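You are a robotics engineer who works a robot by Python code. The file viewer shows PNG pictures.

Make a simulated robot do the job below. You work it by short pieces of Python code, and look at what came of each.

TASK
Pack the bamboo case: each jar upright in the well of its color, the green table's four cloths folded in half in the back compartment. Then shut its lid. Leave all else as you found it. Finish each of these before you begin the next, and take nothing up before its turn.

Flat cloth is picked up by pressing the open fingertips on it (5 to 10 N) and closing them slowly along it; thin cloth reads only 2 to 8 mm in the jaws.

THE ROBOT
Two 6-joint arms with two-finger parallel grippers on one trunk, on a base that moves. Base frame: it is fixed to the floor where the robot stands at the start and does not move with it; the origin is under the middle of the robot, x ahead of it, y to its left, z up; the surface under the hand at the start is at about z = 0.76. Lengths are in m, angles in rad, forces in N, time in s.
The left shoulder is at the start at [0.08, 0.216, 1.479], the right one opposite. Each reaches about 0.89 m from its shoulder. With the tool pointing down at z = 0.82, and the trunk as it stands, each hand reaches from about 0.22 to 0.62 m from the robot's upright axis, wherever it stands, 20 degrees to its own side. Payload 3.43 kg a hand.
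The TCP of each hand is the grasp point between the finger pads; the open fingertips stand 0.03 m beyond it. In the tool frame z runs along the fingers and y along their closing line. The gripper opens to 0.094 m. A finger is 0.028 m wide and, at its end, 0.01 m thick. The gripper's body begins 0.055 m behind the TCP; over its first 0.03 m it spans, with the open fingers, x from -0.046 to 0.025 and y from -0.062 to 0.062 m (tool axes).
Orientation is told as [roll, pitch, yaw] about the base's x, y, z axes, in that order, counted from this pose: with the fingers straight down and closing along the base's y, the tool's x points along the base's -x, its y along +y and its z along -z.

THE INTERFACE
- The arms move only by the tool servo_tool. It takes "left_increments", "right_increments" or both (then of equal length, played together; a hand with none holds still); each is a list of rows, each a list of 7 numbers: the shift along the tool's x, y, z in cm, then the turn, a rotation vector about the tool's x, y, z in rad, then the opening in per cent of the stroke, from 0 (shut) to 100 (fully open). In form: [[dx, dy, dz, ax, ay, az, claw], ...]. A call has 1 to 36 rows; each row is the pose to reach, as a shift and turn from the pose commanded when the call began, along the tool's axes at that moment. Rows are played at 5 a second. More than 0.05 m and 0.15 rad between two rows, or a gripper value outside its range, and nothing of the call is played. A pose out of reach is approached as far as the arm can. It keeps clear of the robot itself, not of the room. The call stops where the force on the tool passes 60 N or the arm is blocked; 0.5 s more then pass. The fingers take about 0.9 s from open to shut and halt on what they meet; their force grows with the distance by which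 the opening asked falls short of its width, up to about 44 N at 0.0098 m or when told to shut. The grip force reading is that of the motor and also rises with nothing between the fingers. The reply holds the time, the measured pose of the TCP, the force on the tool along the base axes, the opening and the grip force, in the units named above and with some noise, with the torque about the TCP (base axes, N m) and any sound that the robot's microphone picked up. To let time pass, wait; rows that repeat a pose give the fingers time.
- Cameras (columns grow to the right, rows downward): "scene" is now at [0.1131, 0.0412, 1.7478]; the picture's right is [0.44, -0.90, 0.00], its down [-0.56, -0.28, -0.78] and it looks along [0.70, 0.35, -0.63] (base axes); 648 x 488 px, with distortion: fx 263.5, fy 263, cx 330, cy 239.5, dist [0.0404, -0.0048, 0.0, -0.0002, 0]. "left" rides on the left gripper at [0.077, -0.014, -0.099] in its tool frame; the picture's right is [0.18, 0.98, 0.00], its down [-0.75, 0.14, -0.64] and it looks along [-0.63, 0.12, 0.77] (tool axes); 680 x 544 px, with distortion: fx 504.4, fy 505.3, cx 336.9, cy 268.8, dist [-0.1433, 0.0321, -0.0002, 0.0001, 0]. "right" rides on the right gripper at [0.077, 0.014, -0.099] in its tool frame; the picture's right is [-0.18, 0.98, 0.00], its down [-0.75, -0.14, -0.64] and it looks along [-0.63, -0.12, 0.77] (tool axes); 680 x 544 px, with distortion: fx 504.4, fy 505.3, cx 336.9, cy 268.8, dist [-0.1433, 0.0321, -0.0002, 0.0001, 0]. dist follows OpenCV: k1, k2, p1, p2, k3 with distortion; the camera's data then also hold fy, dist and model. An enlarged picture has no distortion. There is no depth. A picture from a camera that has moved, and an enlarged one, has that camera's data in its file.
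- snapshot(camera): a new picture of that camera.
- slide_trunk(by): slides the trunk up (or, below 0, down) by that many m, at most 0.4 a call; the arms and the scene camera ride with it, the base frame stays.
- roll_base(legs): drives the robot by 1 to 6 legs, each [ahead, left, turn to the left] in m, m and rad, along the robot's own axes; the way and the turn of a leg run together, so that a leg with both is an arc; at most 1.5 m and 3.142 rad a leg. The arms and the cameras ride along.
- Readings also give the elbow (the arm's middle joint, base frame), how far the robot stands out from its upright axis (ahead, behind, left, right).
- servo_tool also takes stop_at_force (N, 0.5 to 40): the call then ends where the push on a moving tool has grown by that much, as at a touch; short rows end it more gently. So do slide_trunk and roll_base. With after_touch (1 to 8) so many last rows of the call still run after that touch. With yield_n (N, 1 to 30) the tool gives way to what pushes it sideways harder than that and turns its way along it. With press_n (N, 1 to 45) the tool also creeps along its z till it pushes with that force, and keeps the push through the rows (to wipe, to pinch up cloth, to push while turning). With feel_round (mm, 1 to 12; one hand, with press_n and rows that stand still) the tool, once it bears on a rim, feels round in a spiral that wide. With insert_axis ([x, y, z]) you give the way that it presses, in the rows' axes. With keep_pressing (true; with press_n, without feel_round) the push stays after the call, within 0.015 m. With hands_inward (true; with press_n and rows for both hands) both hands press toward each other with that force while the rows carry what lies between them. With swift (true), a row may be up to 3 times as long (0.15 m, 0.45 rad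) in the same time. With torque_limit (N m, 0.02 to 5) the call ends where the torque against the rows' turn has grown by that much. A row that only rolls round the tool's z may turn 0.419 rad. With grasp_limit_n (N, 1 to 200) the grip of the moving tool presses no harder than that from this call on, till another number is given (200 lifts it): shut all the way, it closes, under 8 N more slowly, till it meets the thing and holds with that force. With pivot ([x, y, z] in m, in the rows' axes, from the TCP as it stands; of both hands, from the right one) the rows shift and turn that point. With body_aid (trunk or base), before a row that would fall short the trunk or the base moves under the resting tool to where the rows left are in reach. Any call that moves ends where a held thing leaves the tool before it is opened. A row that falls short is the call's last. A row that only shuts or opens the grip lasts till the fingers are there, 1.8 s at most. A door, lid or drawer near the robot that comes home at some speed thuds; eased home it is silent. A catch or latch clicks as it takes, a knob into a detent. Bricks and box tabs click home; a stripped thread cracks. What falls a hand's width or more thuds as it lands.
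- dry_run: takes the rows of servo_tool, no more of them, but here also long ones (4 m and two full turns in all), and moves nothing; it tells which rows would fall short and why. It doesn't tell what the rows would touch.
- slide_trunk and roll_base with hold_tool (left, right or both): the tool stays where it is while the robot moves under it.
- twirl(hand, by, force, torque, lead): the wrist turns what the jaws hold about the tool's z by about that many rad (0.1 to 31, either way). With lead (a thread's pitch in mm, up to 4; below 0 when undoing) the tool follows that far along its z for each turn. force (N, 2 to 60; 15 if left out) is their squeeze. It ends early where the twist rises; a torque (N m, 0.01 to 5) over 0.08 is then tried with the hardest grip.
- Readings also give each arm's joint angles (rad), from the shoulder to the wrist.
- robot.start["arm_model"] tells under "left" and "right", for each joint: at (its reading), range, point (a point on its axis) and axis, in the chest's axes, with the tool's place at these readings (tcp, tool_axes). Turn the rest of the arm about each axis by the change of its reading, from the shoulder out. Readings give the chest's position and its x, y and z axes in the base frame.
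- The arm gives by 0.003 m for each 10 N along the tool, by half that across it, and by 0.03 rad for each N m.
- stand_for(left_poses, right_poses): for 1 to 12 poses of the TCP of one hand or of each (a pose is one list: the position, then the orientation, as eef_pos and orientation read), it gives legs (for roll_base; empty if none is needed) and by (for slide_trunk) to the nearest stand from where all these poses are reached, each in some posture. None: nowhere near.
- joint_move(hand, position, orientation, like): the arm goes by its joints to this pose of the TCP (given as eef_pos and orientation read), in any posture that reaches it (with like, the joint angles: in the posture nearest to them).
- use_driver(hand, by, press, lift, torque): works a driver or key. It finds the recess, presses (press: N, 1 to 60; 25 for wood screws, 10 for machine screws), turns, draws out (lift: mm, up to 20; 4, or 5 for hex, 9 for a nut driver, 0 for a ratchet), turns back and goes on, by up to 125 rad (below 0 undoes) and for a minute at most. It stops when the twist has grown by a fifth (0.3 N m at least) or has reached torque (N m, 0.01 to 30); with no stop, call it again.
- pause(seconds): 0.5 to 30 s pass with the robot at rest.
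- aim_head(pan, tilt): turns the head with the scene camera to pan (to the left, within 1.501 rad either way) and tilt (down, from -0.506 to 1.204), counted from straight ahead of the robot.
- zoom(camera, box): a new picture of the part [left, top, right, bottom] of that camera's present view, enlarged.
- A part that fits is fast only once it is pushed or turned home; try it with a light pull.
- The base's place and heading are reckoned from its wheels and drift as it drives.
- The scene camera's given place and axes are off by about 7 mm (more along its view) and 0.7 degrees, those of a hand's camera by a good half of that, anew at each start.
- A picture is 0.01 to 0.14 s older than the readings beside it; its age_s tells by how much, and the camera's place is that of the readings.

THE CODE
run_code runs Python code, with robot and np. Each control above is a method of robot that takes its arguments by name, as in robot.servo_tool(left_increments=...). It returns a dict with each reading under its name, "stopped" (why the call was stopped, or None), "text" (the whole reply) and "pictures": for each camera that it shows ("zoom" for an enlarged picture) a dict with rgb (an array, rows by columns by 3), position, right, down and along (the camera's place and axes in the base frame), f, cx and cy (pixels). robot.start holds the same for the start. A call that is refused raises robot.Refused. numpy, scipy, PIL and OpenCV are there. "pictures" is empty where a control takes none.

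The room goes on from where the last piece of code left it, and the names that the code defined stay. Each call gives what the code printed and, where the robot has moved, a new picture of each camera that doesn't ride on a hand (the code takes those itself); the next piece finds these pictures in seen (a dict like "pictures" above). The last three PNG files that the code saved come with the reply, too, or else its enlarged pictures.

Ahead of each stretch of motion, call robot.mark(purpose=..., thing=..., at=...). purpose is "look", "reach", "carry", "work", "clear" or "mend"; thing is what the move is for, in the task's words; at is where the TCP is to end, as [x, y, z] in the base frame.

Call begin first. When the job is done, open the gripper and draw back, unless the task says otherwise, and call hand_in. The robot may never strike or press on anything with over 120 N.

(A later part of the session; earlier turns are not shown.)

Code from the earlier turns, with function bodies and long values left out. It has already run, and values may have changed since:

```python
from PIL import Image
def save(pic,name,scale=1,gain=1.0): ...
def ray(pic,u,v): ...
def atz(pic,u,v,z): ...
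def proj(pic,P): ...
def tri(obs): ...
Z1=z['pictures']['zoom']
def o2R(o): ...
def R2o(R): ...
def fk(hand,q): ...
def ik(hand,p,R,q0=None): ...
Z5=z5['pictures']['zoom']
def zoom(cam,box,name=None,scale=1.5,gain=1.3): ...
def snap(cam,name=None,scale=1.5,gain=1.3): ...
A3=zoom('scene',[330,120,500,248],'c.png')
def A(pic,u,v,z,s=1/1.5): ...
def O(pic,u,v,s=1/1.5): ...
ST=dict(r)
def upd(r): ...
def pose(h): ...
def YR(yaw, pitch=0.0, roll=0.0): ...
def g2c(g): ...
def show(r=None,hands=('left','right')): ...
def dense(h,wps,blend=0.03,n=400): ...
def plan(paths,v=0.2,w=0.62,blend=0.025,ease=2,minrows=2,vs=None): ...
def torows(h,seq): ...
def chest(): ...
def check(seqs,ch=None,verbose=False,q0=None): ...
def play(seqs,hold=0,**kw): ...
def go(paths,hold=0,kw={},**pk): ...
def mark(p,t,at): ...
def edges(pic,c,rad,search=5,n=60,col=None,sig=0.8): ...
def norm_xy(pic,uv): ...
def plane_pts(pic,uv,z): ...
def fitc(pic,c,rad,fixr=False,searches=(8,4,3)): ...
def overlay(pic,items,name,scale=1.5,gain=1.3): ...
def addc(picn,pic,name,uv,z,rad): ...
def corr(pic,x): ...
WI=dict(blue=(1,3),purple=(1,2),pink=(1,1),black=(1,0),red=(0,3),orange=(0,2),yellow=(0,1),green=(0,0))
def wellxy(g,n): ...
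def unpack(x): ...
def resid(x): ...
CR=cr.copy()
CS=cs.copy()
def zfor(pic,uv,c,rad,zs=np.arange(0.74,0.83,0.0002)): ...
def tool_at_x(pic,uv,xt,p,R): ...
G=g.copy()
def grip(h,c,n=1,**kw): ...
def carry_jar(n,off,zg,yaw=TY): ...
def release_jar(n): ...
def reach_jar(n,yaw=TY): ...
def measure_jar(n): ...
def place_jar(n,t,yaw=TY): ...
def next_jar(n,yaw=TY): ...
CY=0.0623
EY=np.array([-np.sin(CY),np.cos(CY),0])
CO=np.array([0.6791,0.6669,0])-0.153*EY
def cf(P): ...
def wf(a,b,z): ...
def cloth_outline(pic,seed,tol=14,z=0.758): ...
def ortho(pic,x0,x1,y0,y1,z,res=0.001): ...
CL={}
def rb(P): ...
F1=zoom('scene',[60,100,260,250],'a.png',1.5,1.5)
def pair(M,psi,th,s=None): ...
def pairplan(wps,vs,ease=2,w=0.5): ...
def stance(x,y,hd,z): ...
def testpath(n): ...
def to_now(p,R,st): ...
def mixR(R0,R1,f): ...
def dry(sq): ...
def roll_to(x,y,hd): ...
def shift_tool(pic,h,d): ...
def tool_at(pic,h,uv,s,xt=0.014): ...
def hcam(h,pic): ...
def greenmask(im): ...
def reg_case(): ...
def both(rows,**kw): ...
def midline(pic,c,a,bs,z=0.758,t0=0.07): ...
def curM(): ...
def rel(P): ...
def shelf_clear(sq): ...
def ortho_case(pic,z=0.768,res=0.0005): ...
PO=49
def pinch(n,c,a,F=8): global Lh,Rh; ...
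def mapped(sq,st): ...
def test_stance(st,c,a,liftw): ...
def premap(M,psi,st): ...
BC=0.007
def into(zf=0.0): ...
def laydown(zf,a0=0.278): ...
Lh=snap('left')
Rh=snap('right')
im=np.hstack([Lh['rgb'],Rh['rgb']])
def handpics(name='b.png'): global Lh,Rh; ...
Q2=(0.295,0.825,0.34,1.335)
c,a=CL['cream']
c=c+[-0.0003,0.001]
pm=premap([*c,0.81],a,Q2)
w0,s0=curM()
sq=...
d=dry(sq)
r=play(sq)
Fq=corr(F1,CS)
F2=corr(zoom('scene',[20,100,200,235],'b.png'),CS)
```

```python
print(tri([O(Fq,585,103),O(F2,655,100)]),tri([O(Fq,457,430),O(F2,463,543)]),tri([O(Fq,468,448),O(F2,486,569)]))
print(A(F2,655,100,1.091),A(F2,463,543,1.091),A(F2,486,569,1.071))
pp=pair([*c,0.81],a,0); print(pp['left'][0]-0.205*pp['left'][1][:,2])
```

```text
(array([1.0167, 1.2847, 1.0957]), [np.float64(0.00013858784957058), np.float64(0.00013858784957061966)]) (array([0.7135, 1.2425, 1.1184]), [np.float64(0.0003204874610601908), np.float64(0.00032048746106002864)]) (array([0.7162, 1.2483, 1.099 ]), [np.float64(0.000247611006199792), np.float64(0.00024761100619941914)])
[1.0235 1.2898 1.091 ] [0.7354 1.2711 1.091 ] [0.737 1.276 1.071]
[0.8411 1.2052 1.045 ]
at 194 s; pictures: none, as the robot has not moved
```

```python
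r=roll_to(0.297,0.819,0.33); show(r); print(ST['robot x, y, heading'],ST['stands out'])
print(curM())
handpics()
print(midline(hcam('right',Rh),c,a,[-0.1,-0.082,-0.05,-0.03,0],t0=0.1))
print(midline(hcam('left',Lh),c,a,[0.1,0.082,0.05,0.03,0],t0=0.1))
F3=corr(zoom('scene',[200,100,400,250],'a.png'),CS)
```

```text
left p [0.8465, 1.1943, 0.8393] o [0.002, -0.005, -1.573] F [-2.1, 0.9, 0.6] gap 0.0462 gf 0.0
right p [0.8463, 1.0305, 0.8377] o [-0.004, 0.005, 1.566] F [-0.6, 0.8, -2.1] gap 0.0459 gf 0.0
t 196.2 chest [0.2973, 0.8211, 1.3347]
[0.2965, 0.8199, 0.327] [0.7, 0.41, 0.34, 0.36]
([np.float64(0.846489474063927), np.float64(1.112249648531931), np.float64(0.8085005249971737), np.float64(-0.0008570817522162585), np.float64(0.002986806538763518), 49.0], np.float64(0.08190415683833674))
[[-0.1        nan  0.127      nan     nan]
 [-0.082  -0.1254  0.1268  0.0007  0.2522]
 [-0.05   -0.1244  0.1272  0.0014  0.2516]
 [-0.03   -0.1238  0.1094 -0.0072  0.2332]
 [ 0.     -0.1248  0.1352  0.0052  0.26  ]]
[[ 0.1        nan  0.1282     nan     nan]
 [ 0.082      nan  0.1282     nan     nan]
 [ 0.05       nan  0.1308     nan     nan]
 [ 0.03   -0.13    0.132   0.001   0.262 ]
 [ 0.     -0.1296  0.134   0.0022  0.2636]]
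at 196 s; pictures: scene, b.png, a.png
```

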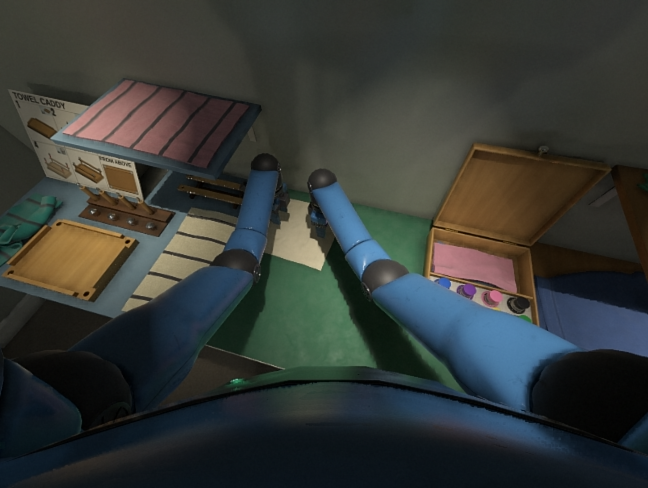

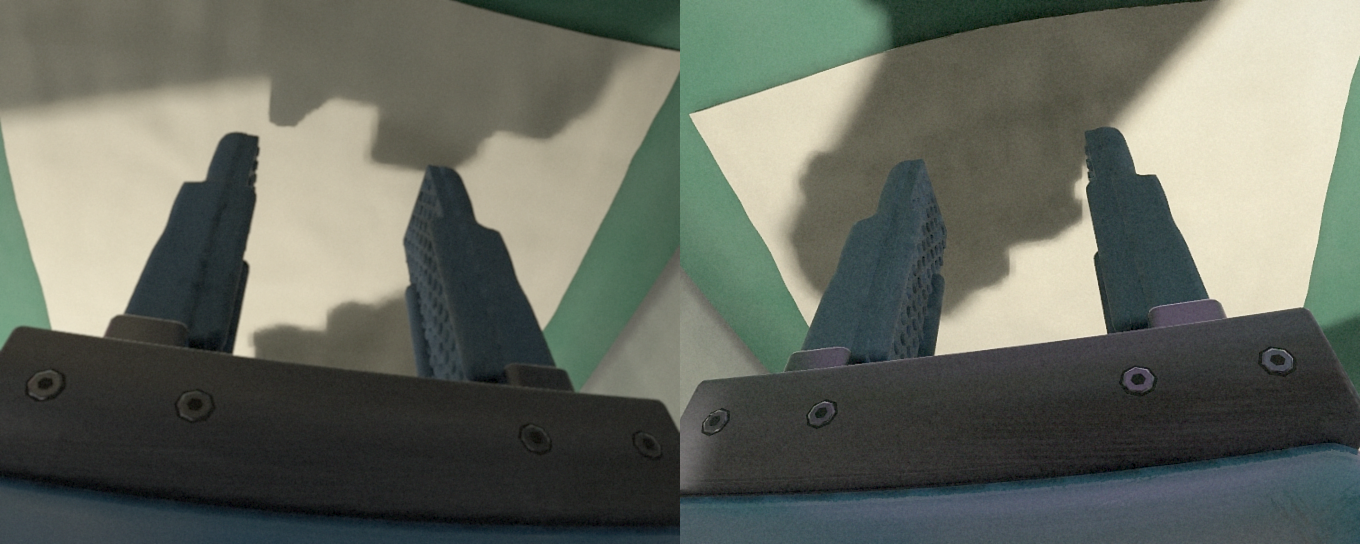

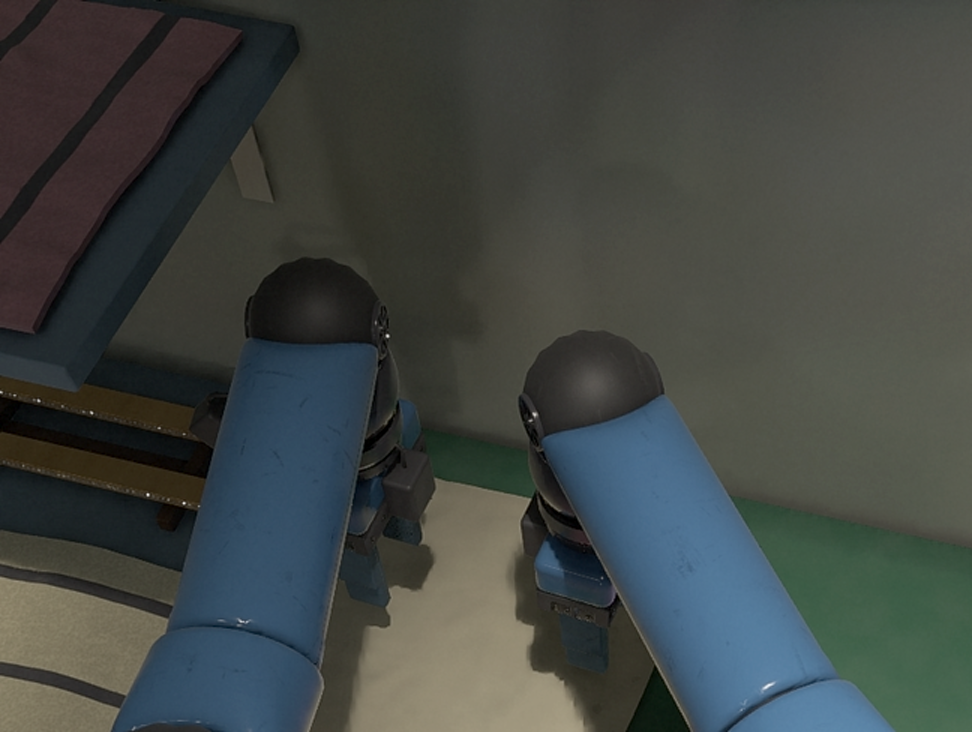

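```python
sr=A(hcam('right',Rh),320,22,0.758,1)[:2]-c; sl=A(hcam('left',Lh),520,16,0.758,1)[:2]-c; print('sides',sr,sl)
c=c+[0.0006,np.clip((sr[1]+sl[1])/2,-0.005,0.002)]; print(c)
pp=pair([*c,0.757],a,0); print(dry({h:[(*pp[h],PO)] for h in pp}))
pinch('cream',c,a)
K5=corr(zoom('scene',[240,180,360,280],'a.png'),CS)
print(midline(K5,c,a,[-0.11,-0.082,-0.03,0,0.03,0.06]))
```

```text
sides [ 0.0012 -0.1314] [0.0591 0.1213]
[0.8423 1.1182]
every row is in reach
left p [0.8414, 1.1997, 0.7914] o [0.003, -0.002, -1.564] F [0.6, 1.8, 7.7] gap 0.0462 gf 0.1
right p [0.8424, 1.0353, 0.7918] o [0.0, -0.002, 1.574] F [-1.7, -1.4, 6.8] gap 0.0459 gf 0.1
["left joints allow a turn about the tool's z of: [1.047, -4.712]", "right joints allow a turn about the tool's z of: [3.665, -2.094]"]
t 199.2 chest [0.2952, 0.819, 1.3349]
left p [0.8418, 1.1996, 0.7913] o [0.004, 0.002, -1.566] F [-0.2, 0.8, 9.0] gap 0.0019 gf 44.1
right p [0.8434, 1.0362, 0.7919] o [0.0, -0.004, 1.581] F [-0.9, 0.5, 7.5] gap 0.0022 gf 44.0
["left joints allow a turn about the tool's z of: [1.047, -4.712]", "right joints allow a turn about the tool's z of: [3.665, -2.094]"]
t 203.0 chest [0.2948, 0.819, 1.3348]
[[-0.1        nan  0.1004     nan     nan]
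 [-0.082      nan  0.1016     nan     nan]
 [-0.06   -0.1118  0.103  -0.0044  0.2148]
 [-0.04   -0.1108  0.107  -0.0019  0.2178]]
[[0.1       nan    nan    nan    nan]
 [0.082     nan 0.1164    nan    nan]
 [0.06      nan 0.1168    nan    nan]
 [0.04      nan 0.1166    nan    nan]]
[[-0.11   -0.1088     nan     nan     nan]
 [-0.082  -0.1086     nan     nan     nan]
 [-0.03   -0.1102  0.0728 -0.0187  0.183 ]
 [ 0.     -0.1112     nan     nan     nan]
 [ 0.03   -0.1104  0.1114  0.0005  0.2218]
 [ 0.06   -0.11    0.1108  0.0004  0.2208]]
at 203 s; pictures: scene, b.png, c.png, a.png
```

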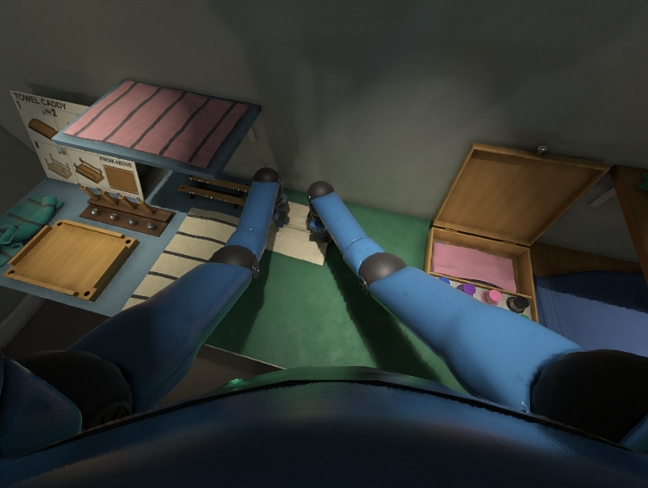

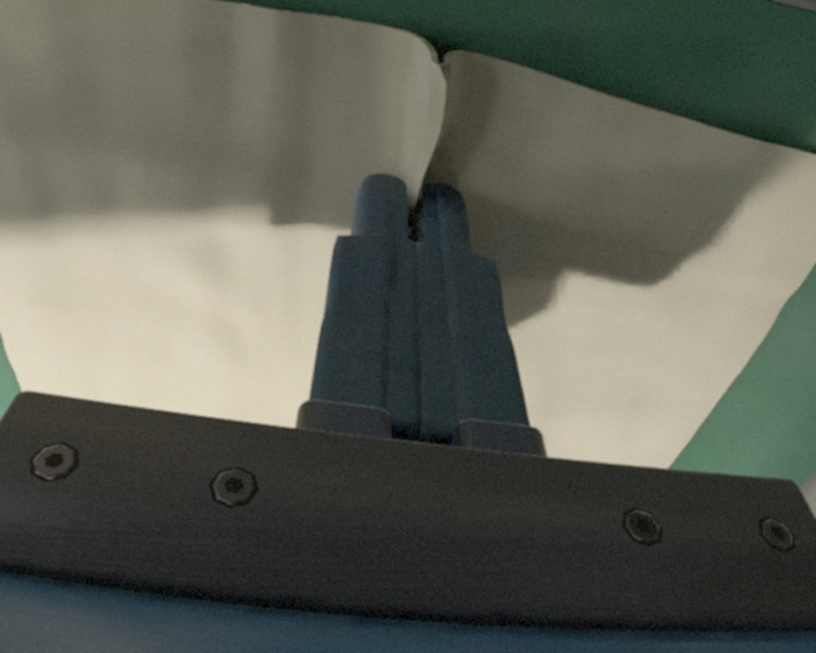

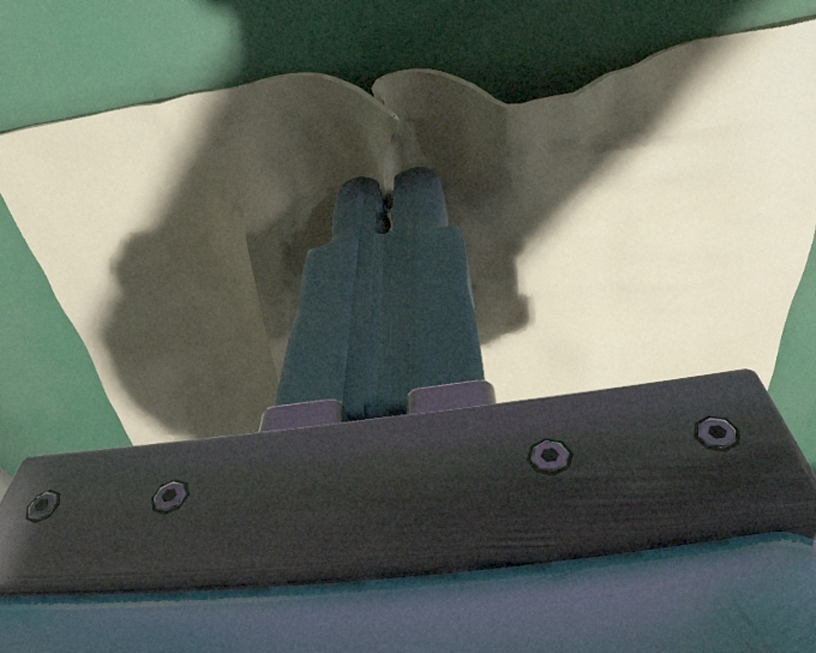

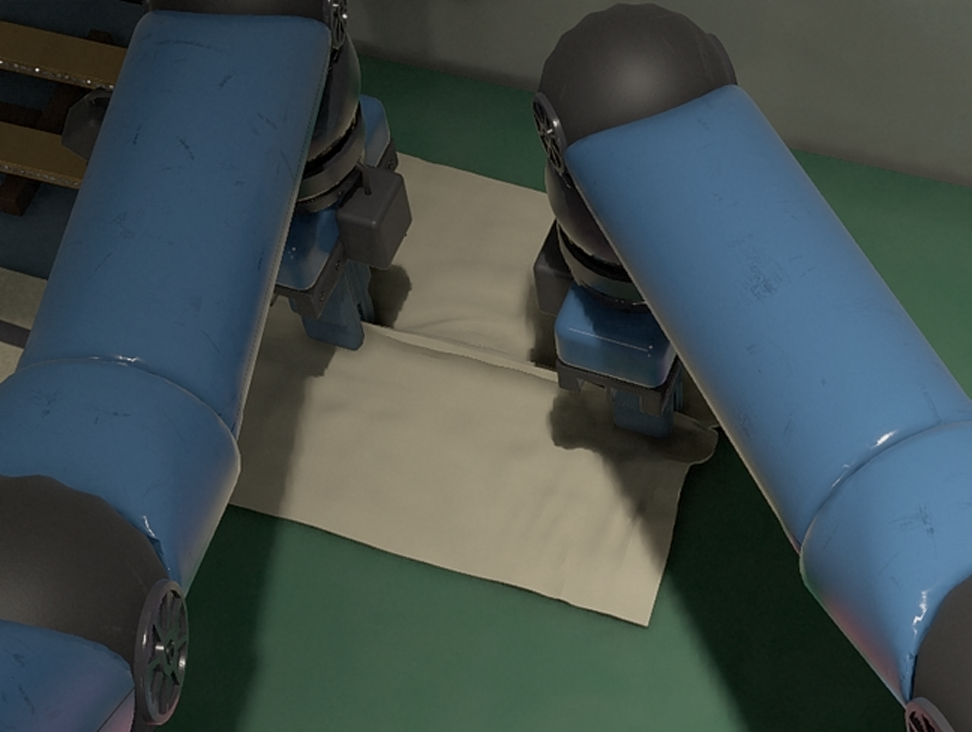

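```python
w0,s0=curM(); print(w0,s0)
sq=pairplan([w0,[c[0],c[1]-0.008,0.85,a,0.1,0],[c[0],c[1]-0.02,0.885,a,0.25,0],[c[0]-0.02,c[1]-0.075,0.915,a+0.08,0.42,0],[c[0]-0.035,c[1]-0.13,0.94,a+0.2,0.58,0]],[0.08,0.09,0.11,0.12])
def lshelf_clear(sq):
    m=9
    box=np.array([[x,y,z] for x in (0.06,0.112) for y in (0.008,-0.038) for z in (-0.135,-0.08)])
    for p,R,_ in sq['left']:
        pts=[(p+R@b,0) for b in box]+[(p-0.205*R[:,2],0.052)]
        for P,rad in pts:
            ye=1.266+(P[0]-0.73)*0.063
            d=np.array([max(0.725-P[0],0),max(ye-P[1],0),max(1.07-P[2],P[2]-1.11,0)])
            m=min(m,np.linalg.norm(d)-rad)
    return m
check(sq); d=dry(sq); print(d,lshelf_clear(sq)); assert 'short' not in d and lshelf_clear(sq)>0.012
mark('carry','cream cloth',pair(wf(0.155,BC,0.8),CY,0.3)['right'][0])
r=play(sq); show(r); assert not r['stopped']
handpics()
zoom('scene',[260,180,400,290],'a.png');
```

```text
[np.float64(0.8426592430537194), np.float64(1.1179902838892568), np.float64(0.76160026999943), np.float64(0.0090548510879898), np.float64(0.002001952711701438), 0.0] 0.08167418951875113
left rows 16 bad [] qmin [-0.35  0.13  0.    0.83 -0.12 -1.72 -1.83] qmax [-0.06  0.65  0.    2.06  0.06 -1.47 -1.39] elbow zmin 0.981
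right rows 16 bad [] qmin [-0.5   0.1   0.    0.8  -0.3  -1.79 -1.14] qmax [-0.42  0.66  0.    2.1  -0.   -1.45 -0.79] elbow zmin 0.979
every row is in reach 0.016062079578427424
left p [0.7755, 1.0652, 0.9613] o [0.578, 0.0, -1.365] F [-2.3, 1.1, -0.1] gap 0.0019 gf 44.0
right p [0.8067, 0.9046, 0.9608] o [-0.574, 0.002, 1.773] F [0.6, 5.2, -1.4] gap 0.0022 gf 44.2
["left joints allow a turn about the tool's z of: [1.571, -4.363]", "right joints allow a turn about the tool's z of: [4.014, -1.745]"]
t 206.9 chest [0.297, 0.8199, 1.3347]
at 208 s; pictures: scene, b.png, a.png
```

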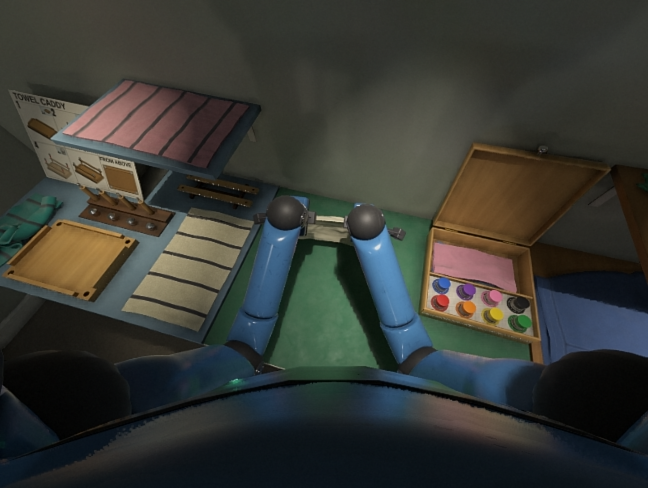

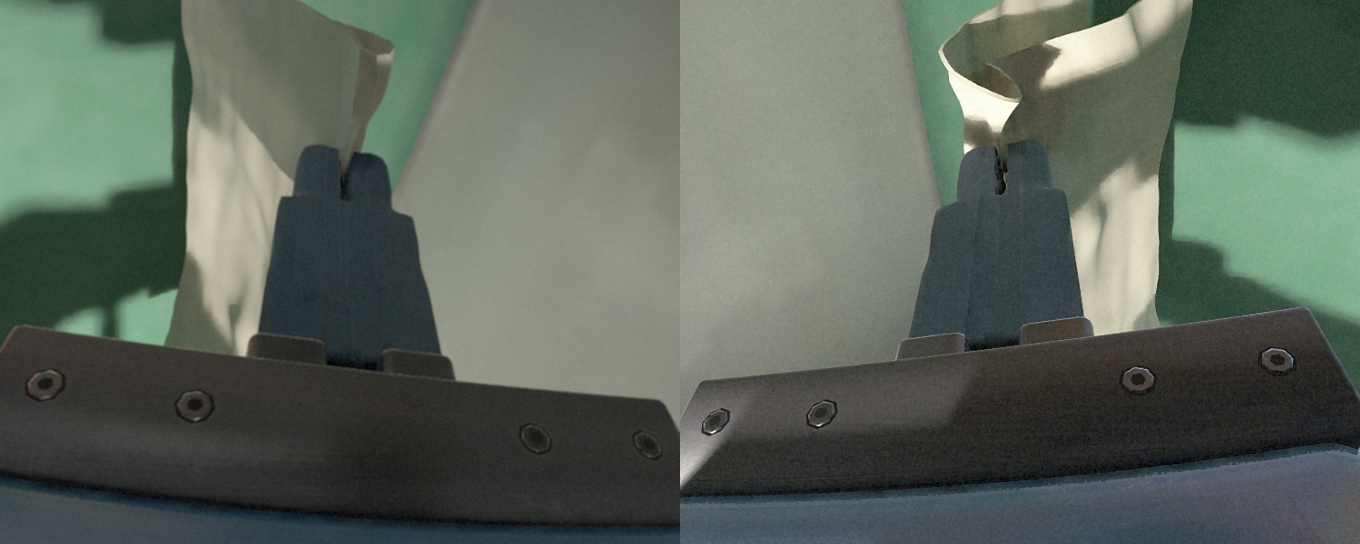

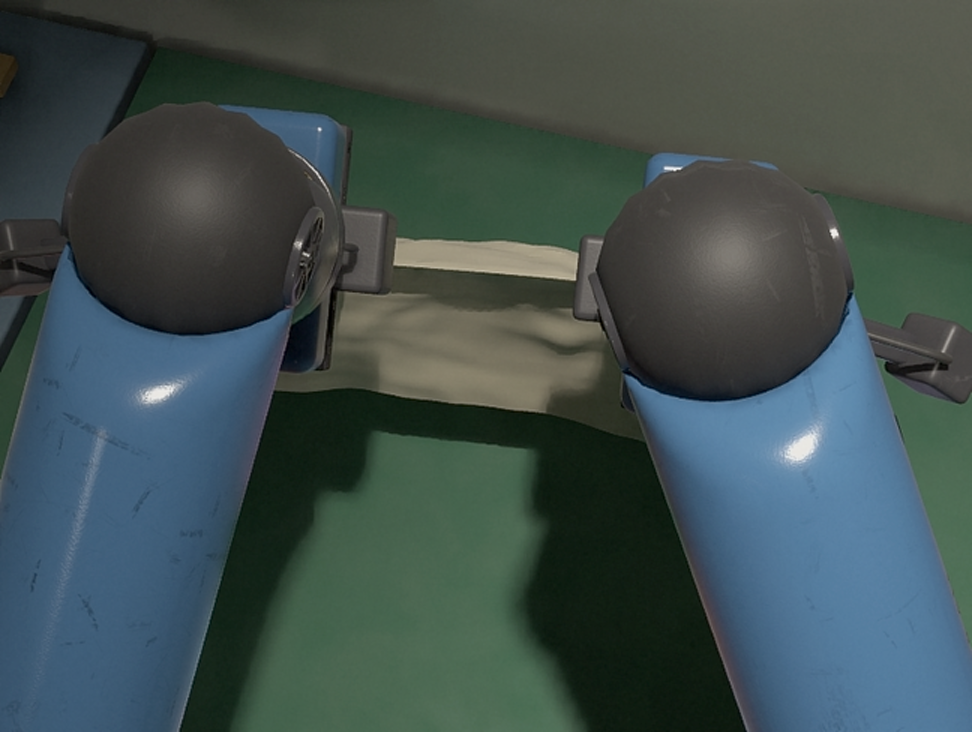

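```python
P2=(0.285,0.80,0.05,1.335)
BC=0.004
ws=into(0.014)+laydown(0.014,0.286)
sq={h:[(*pair(w[:3],w[3],w[4])[h],0) for w in ws] for h in ('left','right')}
sqm=mapped(sq,P2); check(sqm); d=dry(sqm); print(d); assert 'short' not in d
r=roll_to(*P2[:3]); show(r); print(ST['robot x, y, heading']); assert not r['stopped']
z=zoom('scene',[370,190,500,288],'a.png'); q=corr(z,CS); ds=[]
for n in WI:
    try:
        cc,rr,e=fitc(q,np.r_[wellxy(G,n),0.8345],0.017,searches=(10,5,3))
        if len(e)>30 and abs(rr-0.017)<0.0007: ds.append(np.r_[wellxy(G,n),cc[:2]-wellxy(G,n)])
    except Exception: pass
ds=np.array(ds); print(ds,ds[:,2:].mean(0))
```

```text
left rows 9 bad [] qmin [-0.86  0.18  0.    0.57 -0.7  -1.49 -1.22] qmax [-0.41  0.9   0.    1.98 -0.24 -1.01 -0.59] elbow zmin 0.985
right rows 9 bad [] qmin [-0.31  0.13  0.    1.53 -0.19 -1.52 -1.97] qmax [ 0.4   0.36  0.    2.02  0.33 -1.13 -1.33] elbow zmin 0.98
every row is in reach
left p [0.8124, 0.9062, 0.9615] o [0.578, 0.0, -1.637] F [-2.4, 1.4, -1.0] gap 0.0019 gf 43.9
right p [0.7991, 0.7433, 0.9608] o [-0.576, 0.002, 1.499] F [1.9, 3.1, -0.3] gap 0.0022 gf 44.3
t 209.5 chest [0.2853, 0.7993, 1.3348]
[0.2871, 0.7992, 0.051]
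[[ 0.7751  0.558  -0.0028 -0.0001]
 [ 0.7794  0.4881 -0.0031 -0.0006]
 [ 0.7838  0.4182 -0.002  -0.0004]
 [ 0.7213  0.5546 -0.0023 -0.0001]
 [ 0.7256  0.4847 -0.0017 -0.0003]
 [ 0.73    0.4148 -0.0018 -0.0003]] [-0.0023 -0.0003]
at 210 s; pictures: scene, a.png
```

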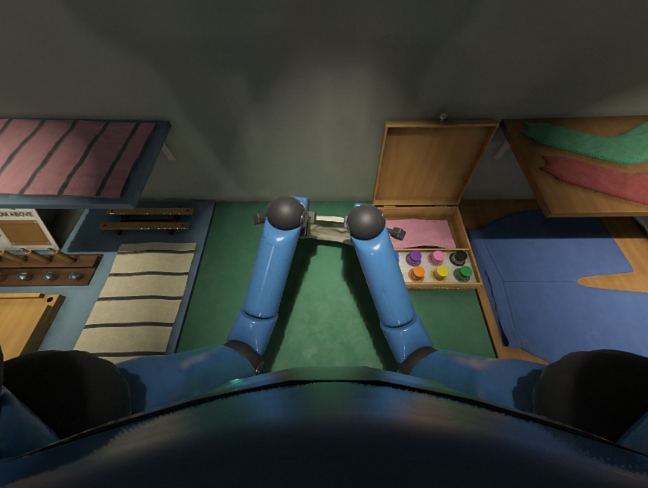

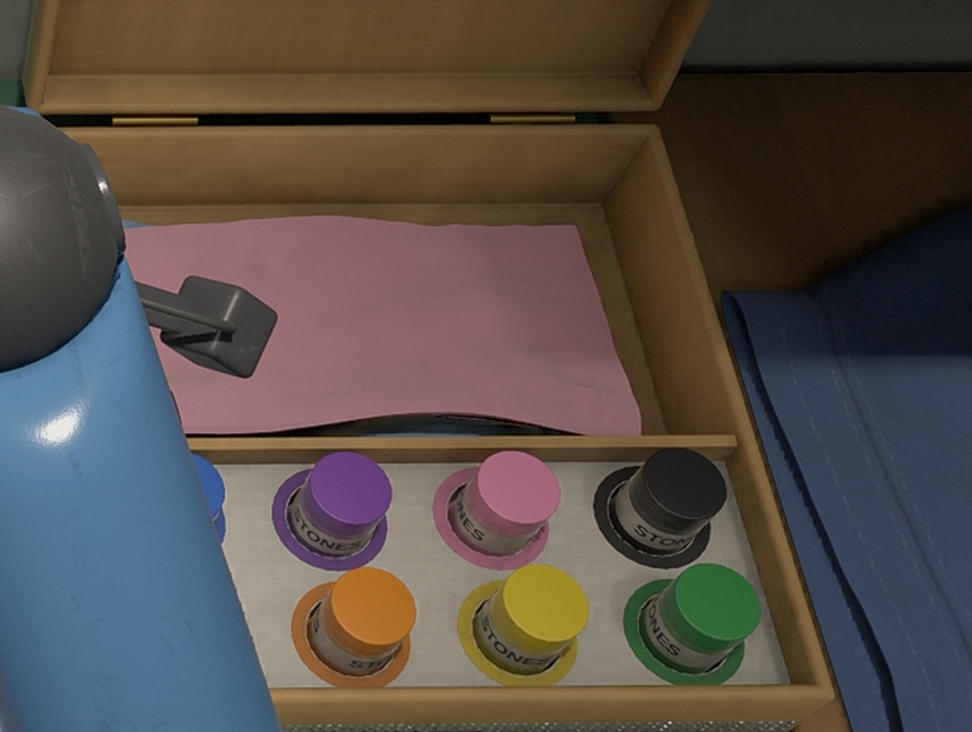

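```python
CO=CO+[-0.002,-0.0005,0]
w0,s0=curM()
ws=into(0.014); ws[-1]=[*wf(0.272,BC,0.912),CY,0.8,0]; ws.append([*wf(0.287,BC,0.903),CY,0.76,0])
sq=pairplan([w0]+ws,[0.12,0.13,0.06,0.05,0.04])
check(sq); d=dry(sq); print(d,shelf_clear(sq))
assert 'short' not in d and shelf_clear(sq)>0.011
r=play(sq); show(r); assert not r['stopped']
handpics()
K3=corr(zoom('scene',[365,160,495,270],'a.png'),CS)
```

```text
left rows 23 bad [] qmin [-0.86  0.13  0.    0.69 -0.7  -1.6  -1.38] qmax [-0.35  0.85  0.    2.05 -0.13 -1.04 -0.59] elbow zmin 0.981
right rows 23 bad [] qmin [-0.42  0.07  0.    1.58 -0.29 -1.67 -1.97] qmax [ 0.39  0.33  0.    2.09  0.34 -1.15 -1.14] elbow zmin 0.976
every row is in reach 0.019728890257359227
left p [0.947, 0.6166, 0.9243] o [0.759, -0.003, -1.51] F [-2.3, -0.4, 2.9] gap 0.0019 gf 43.5
right p [0.9577, 0.4532, 0.9246] o [-0.763, -0.002, 1.634] F [0.8, 1.2, -0.5] gap 0.0022 gf 44.2
["left joints allow a turn about the tool's z of: [2.269, -3.491]", "right joints allow a turn about the tool's z of: [4.887, -1.047]"]
t 215.2 chest [0.2856, 0.7997, 1.3348]
at 215 s; pictures: scene, b.png, a.png
```

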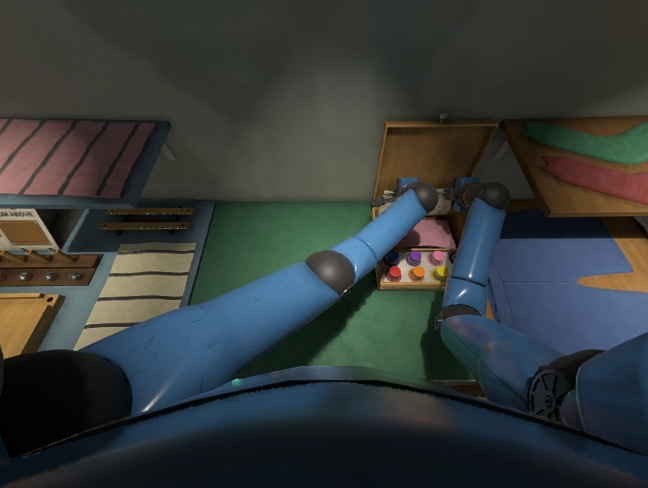

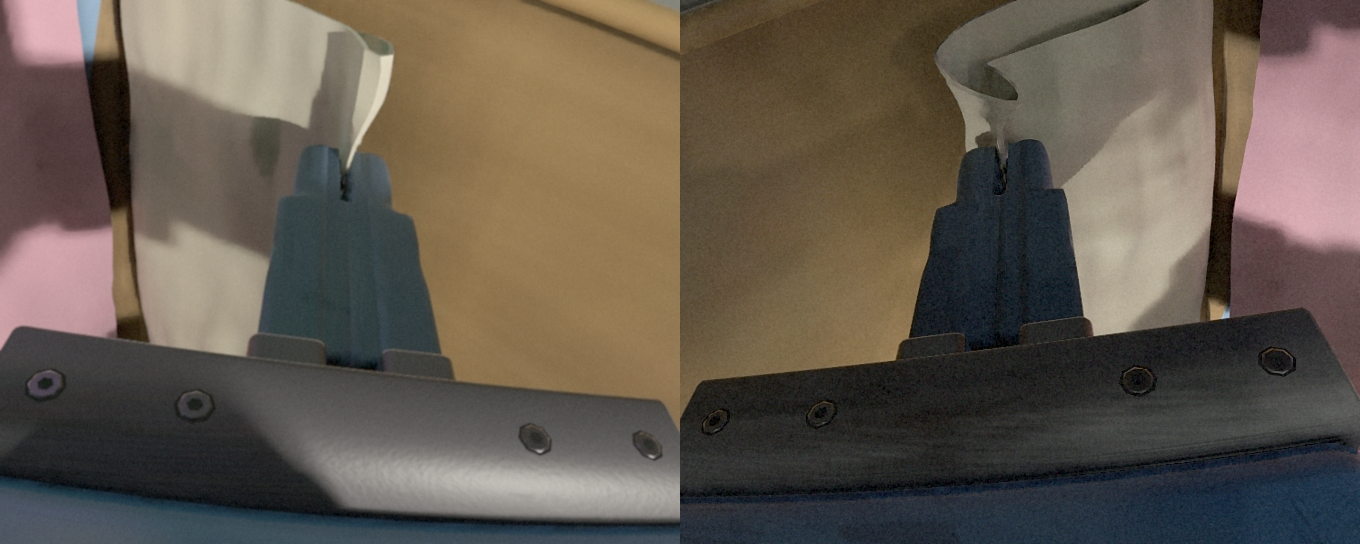

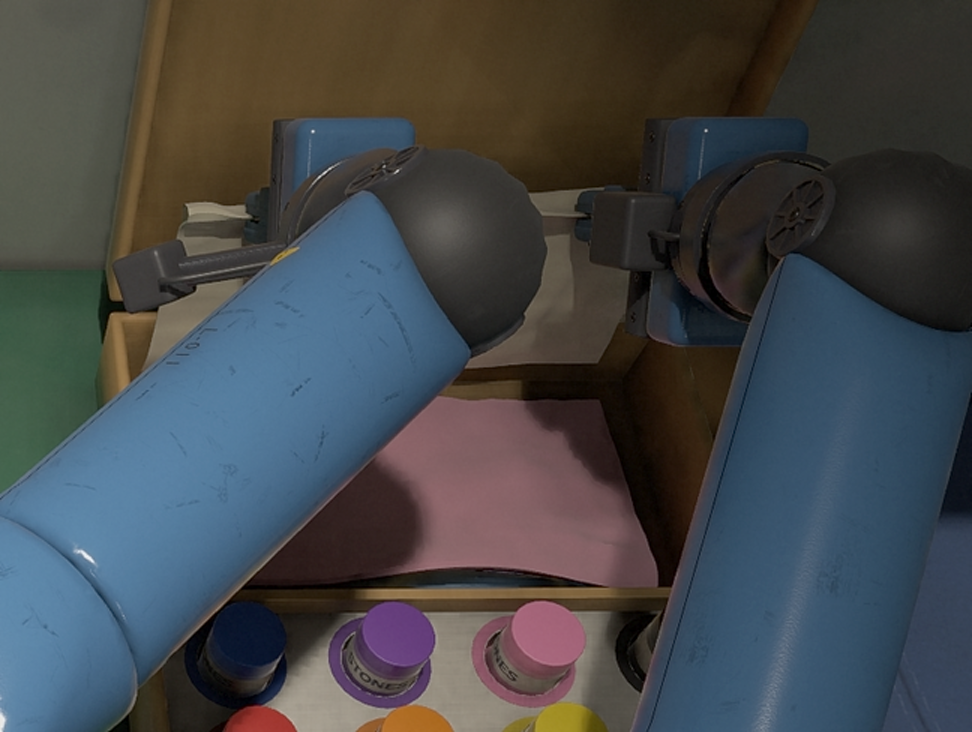

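```python
print(cf(A(K3,147,368,0.79)),cf(A(K3,597,364,0.79)))
BC=0.001
w0,s0=curM()
sq=pairplan([w0]+laydown(0.014,0.278),[0.05,0.06,0.06,0.05,0.04])
check(sq); d=dry(sq); print(d,shelf_clear(sq))
assert 'short' not in d and shelf_clear(sq)>0.011
r=play(sq); show(r)
handpics()
K3=corr(zoom('scene',[365,170,495,280],'a.png'),CS)
```

```text
[0.2719 0.1314 0.79  ] [ 0.2724 -0.1141  0.79  ]
left rows 18 bad [] qmin [-0.85  0.75  0.    0.64 -0.61 -1.27 -0.67] qmax [-0.79  0.86  0.    0.72 -0.24 -1.04 -0.59] elbow zmin 1.094
right rows 18 bad [] qmin [ 0.37  0.2   0.    1.57  0.13 -1.52 -1.98] qmax [ 0.42  0.33  0.    1.61  0.28 -1.2  -1.96] elbow zmin 0.987
every row is in reach 0.039135089029138405
left p [0.8266, 0.6054, 0.8288] o [0.312, 0.003, -1.508] F [-0.9, -0.9, -0.9] gap 0.0019 gf 44.0
right p [0.8356, 0.4419, 0.8286] o [-0.307, -0.002, 1.628] F [1.0, 2.9, -1.0] gap 0.0022 gf 44.0
["left joints allow a turn about the tool's z of: [2.269, -3.665]", "right joints allow a turn about the tool's z of: [4.887, -0.873]"]
t 219.4 chest [0.2856, 0.7998, 1.3348]
at 219 s; pictures: scene, b.png, a.png
```

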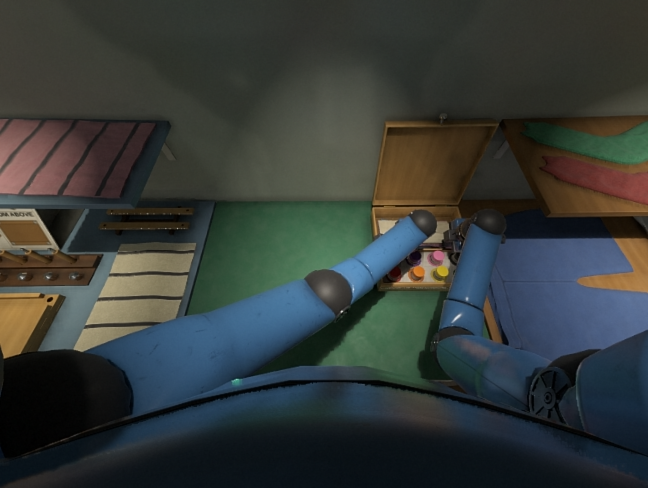

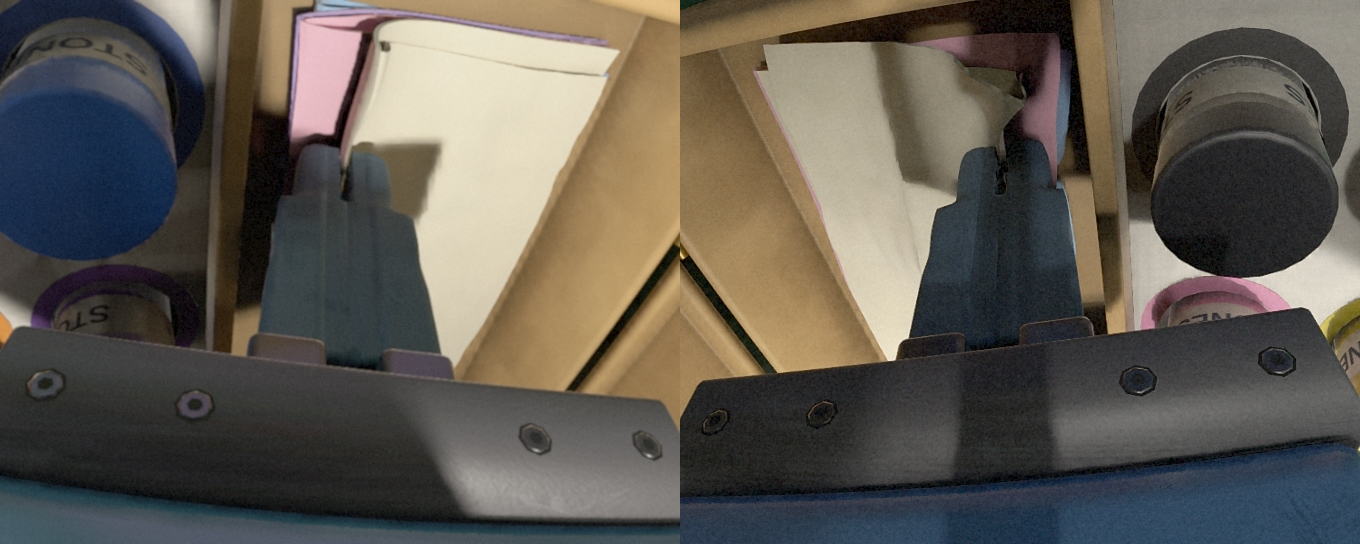

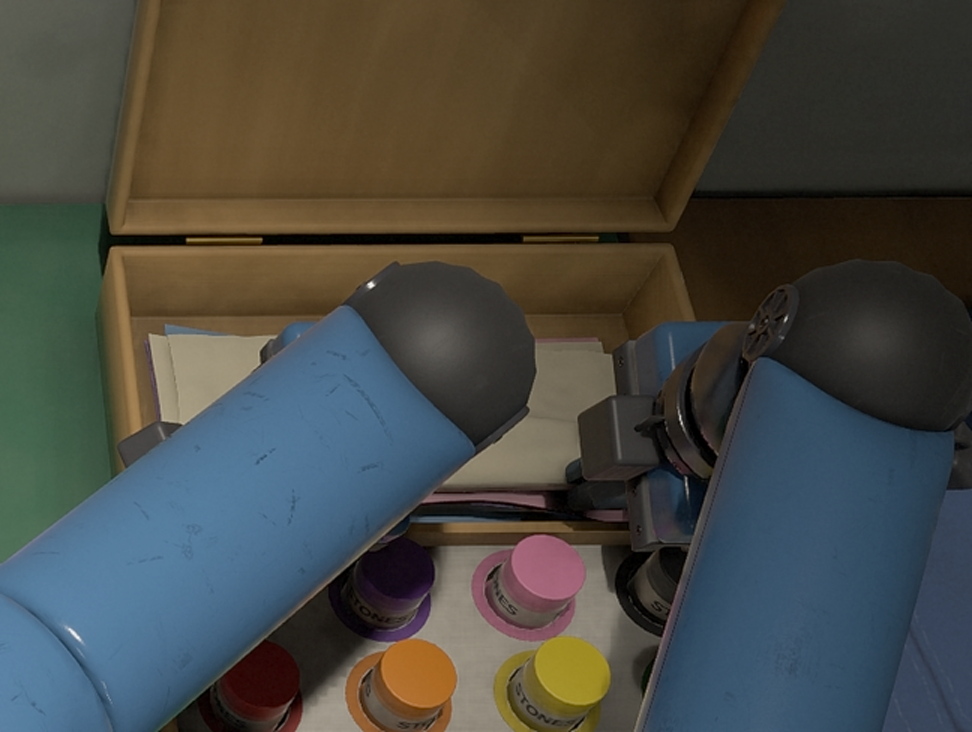

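```python
mark('clear','cream cloth',pose('right')[0]+[0,0,0.08])
r=both([[0,0,0,0,0,0,19]]); show(r)
w0,s0=curM()
sq=pairplan([w0,[*wf(0.152,BC,0.822),CY,0.3,21],[*wf(0.155,BC+0.005,0.858),CY,0.32,34],[*wf(0.155,0.025,0.875),CY,0.32,PO]],[0.05,0.08,0.12])
d=dry(sq); print(d); assert 'short' not in d
r=play(sq); show(r); assert not r['stopped']
handpics()
KN=corr(zoom('scene',[415,100,475,145],'a.png'),CS)
K3=corr(zoom('scene',[365,170,495,280],'c.png'),CS)
```

```text
left p [0.8267, 0.6055, 0.8284] o [0.312, 0.003, -1.508] F [-2.0, 1.4, -1.3] gap 0.0181 gf 0.2
right p [0.836, 0.4414, 0.8289] o [-0.307, -0.002, 1.637] F [0.6, 2.1, 0.2] gap 0.0181 gf 0.1
["left joints allow a turn about the tool's z of: [2.269, -3.665]", "right joints allow a turn about the tool's z of: [4.887, -0.873]"]
t 220.2 chest [0.2856, 0.7997, 1.3348]
every row is in reach
left p [0.8247, 0.6298, 0.9031] o [0.316, -0.002, -1.51] F [0.1, -0.6, 0.6] gap 0.0459 gf 0.0
right p [0.8352, 0.466, 0.9035] o [-0.314, 0.009, 1.625] F [1.9, 1.0, -1.4] gap 0.0459 gf 0.1
["left joints allow a turn about the tool's z of: [2.094, -3.665]", "right joints allow a turn about the tool's z of: [4.887, -1.047]"]
t 222.3 chest [0.2856, 0.7997, 1.3348]
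at 222 s; pictures: scene, b.png, a.png, c.png
```

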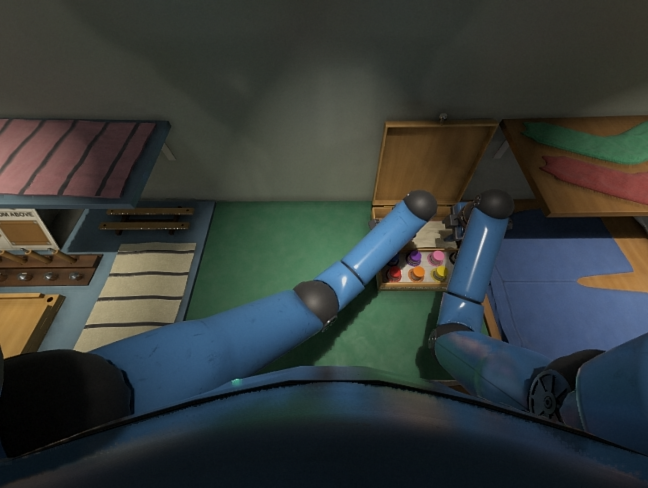

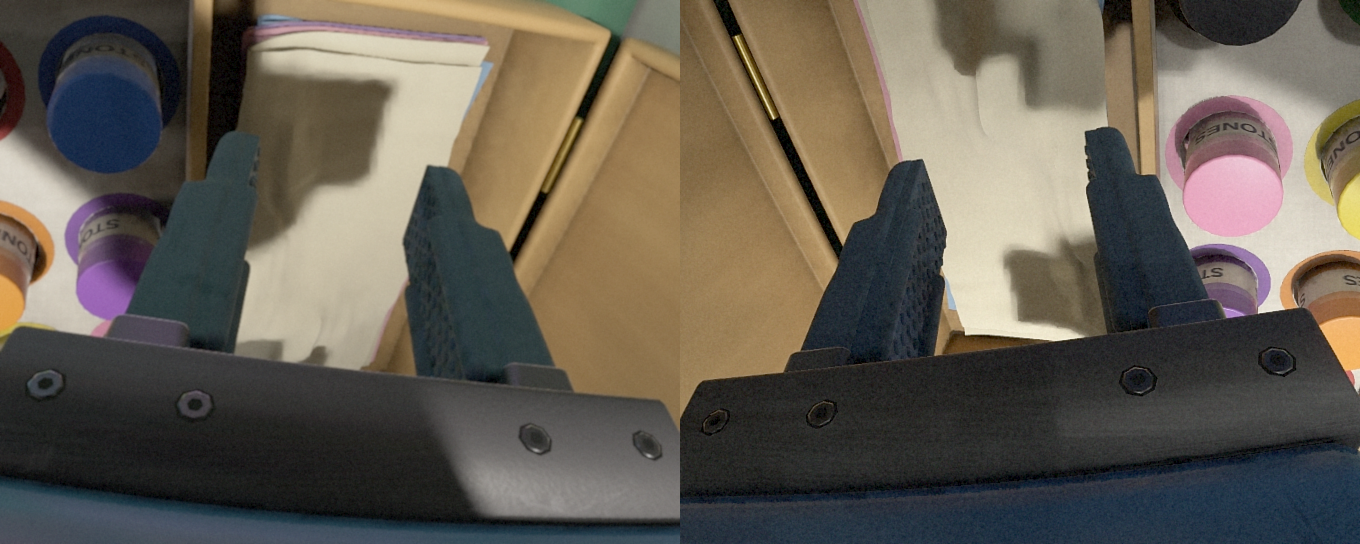

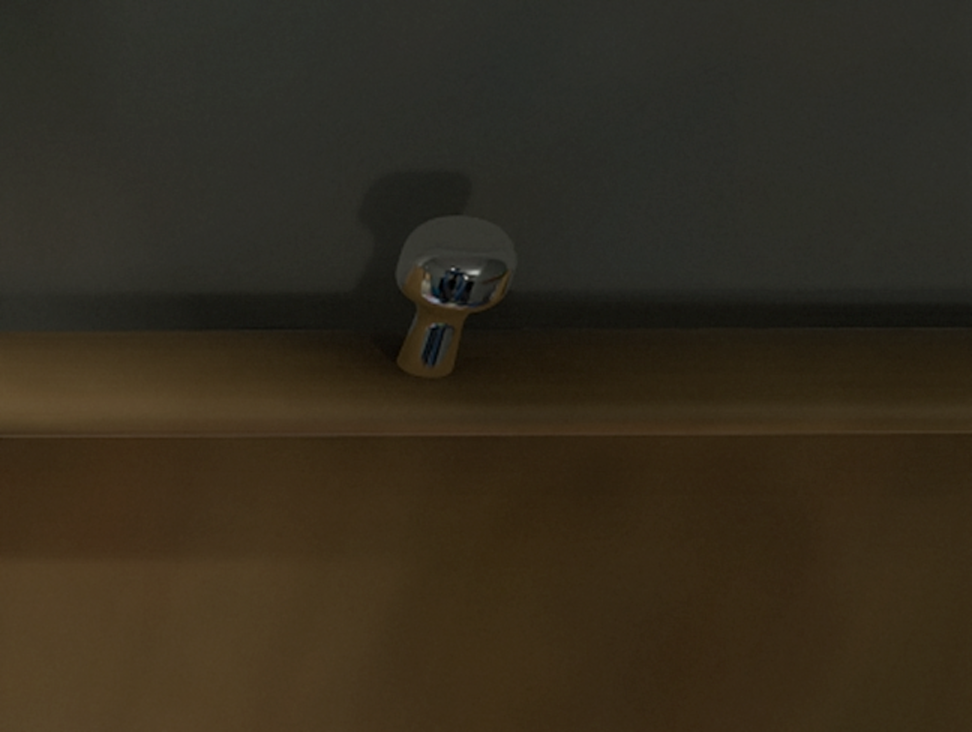

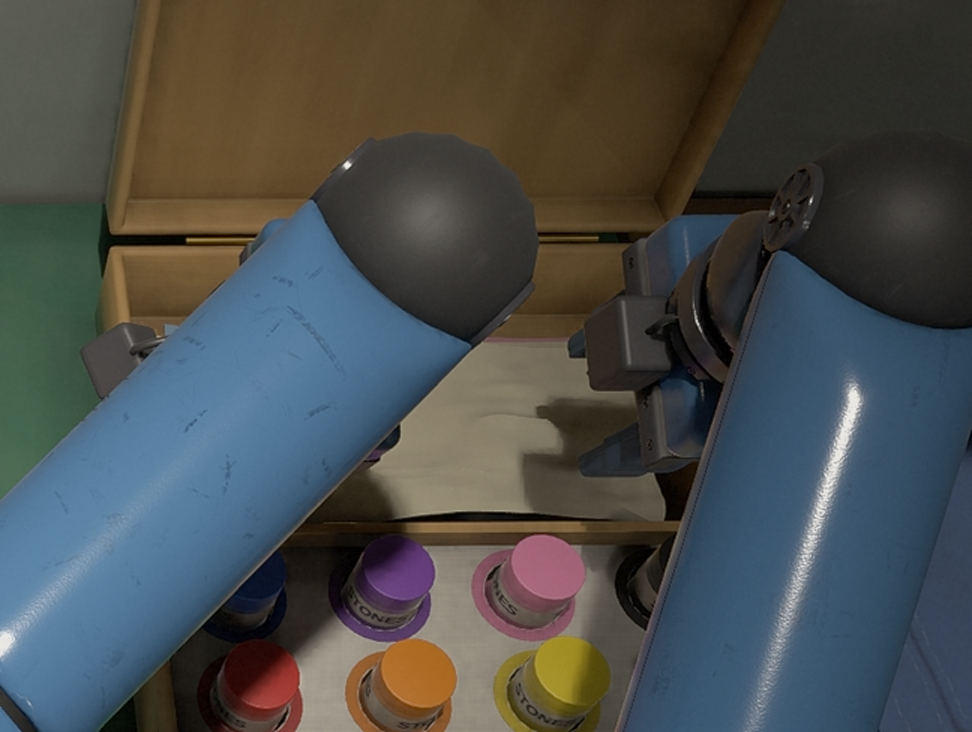

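```python
Lq=hcam('left',Lh); Rq2=corr(Rh,CR)
def at_b(pic,uv,b,s=1/1.5):
    o,rr=ray(pic,(uv[0]+.5)*s-.5,(uv[1]+.5)*s-.5); t=(b-(o-CO)@EY)/(rr@EY); return cf(o+t*rr)
print('hinge R end (outer)',[cf(tri([O(Rq2,58,35,1),O(K3,598,239)])[0]),tri([O(Rq2,58,35,1),O(K3,598,239)])[1]])
print('hinge R end (inner)',[cf(tri([O(Rq2,95,119,1),O(K3,523,239)])[0]),tri([O(Rq2,95,119,1),O(K3,523,239)])[1]])
print('hinge L end (outer)',[cf(tri([O(Lq,581,118,1),O(K3,187,241)])[0]),tri([O(Lq,581,118,1),O(K3,187,241)])[1]])
print('knob by b',[at_b(KN,(456,263),b) for b in (0.0,0.003,0.006)],'stem base',[at_b(KN,(426,367),b) for b in (0.0,0.003,0.006)])
def sh(pic,d): q=dict(pic); q['position']=np.array(pic['position'])+d; return q
d0=np.array([-0.002,-0.0005,0])
t1=tri([O(KN,456,263),O(sh(corr(A3,CS),d0),446,70),O(sh(corr(Z5,CS),d0),394,68)]); print(cf(t1[0]),t1[1])
t1=tri([O(KN,456,263),O(sh(corr(Z1,CS),d0),389,49,1)]); print(cf(t1[0]),t1[1])
print('knob dia',120/1.5/KN['f']*((t1[0]-KN['position'])@KN['along']))
LF=corr(zoom('scene',[365,105,515,218],'a.png'),CS)
```

```text
hinge R end (outer) [array([ 0.2897, -0.107 ,  0.8226]), [np.float64(0.0017135689203884277), np.float64(0.0017135689203884702)]]
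hinge R end (inner) [array([ 0.2903, -0.0669,  0.8227]), [np.float64(0.0019216677168922816), np.float64(0.001921667716892307)]]
hinge L end (outer) [array([0.2787, 0.1185, 0.8361]), [np.float64(0.0015059272379190696), np.float64(0.001505927237918883)]]
knob by b [array([ 0.3662, -0.    ,  1.1159]), array([0.36  , 0.003 , 1.1203]), array([0.3538, 0.006 , 1.1247])] stem base [array([ 0.3618, -0.    ,  1.0995]), array([0.3556, 0.003 , 1.104 ]), array([0.3495, 0.006 , 1.1086])]
[0.3562 0.0044 1.1228] [np.float64(0.00046532619539052235), np.float64(0.0005126300941828086), np.float64(0.0003011975451535285)]
[0.3575 0.0042 1.1217] [np.float64(0.00032269763039982944), np.float64(0.00032269763039998025)]
knob dia 0.01969734662940224
at 222 s; pictures: a.png
```

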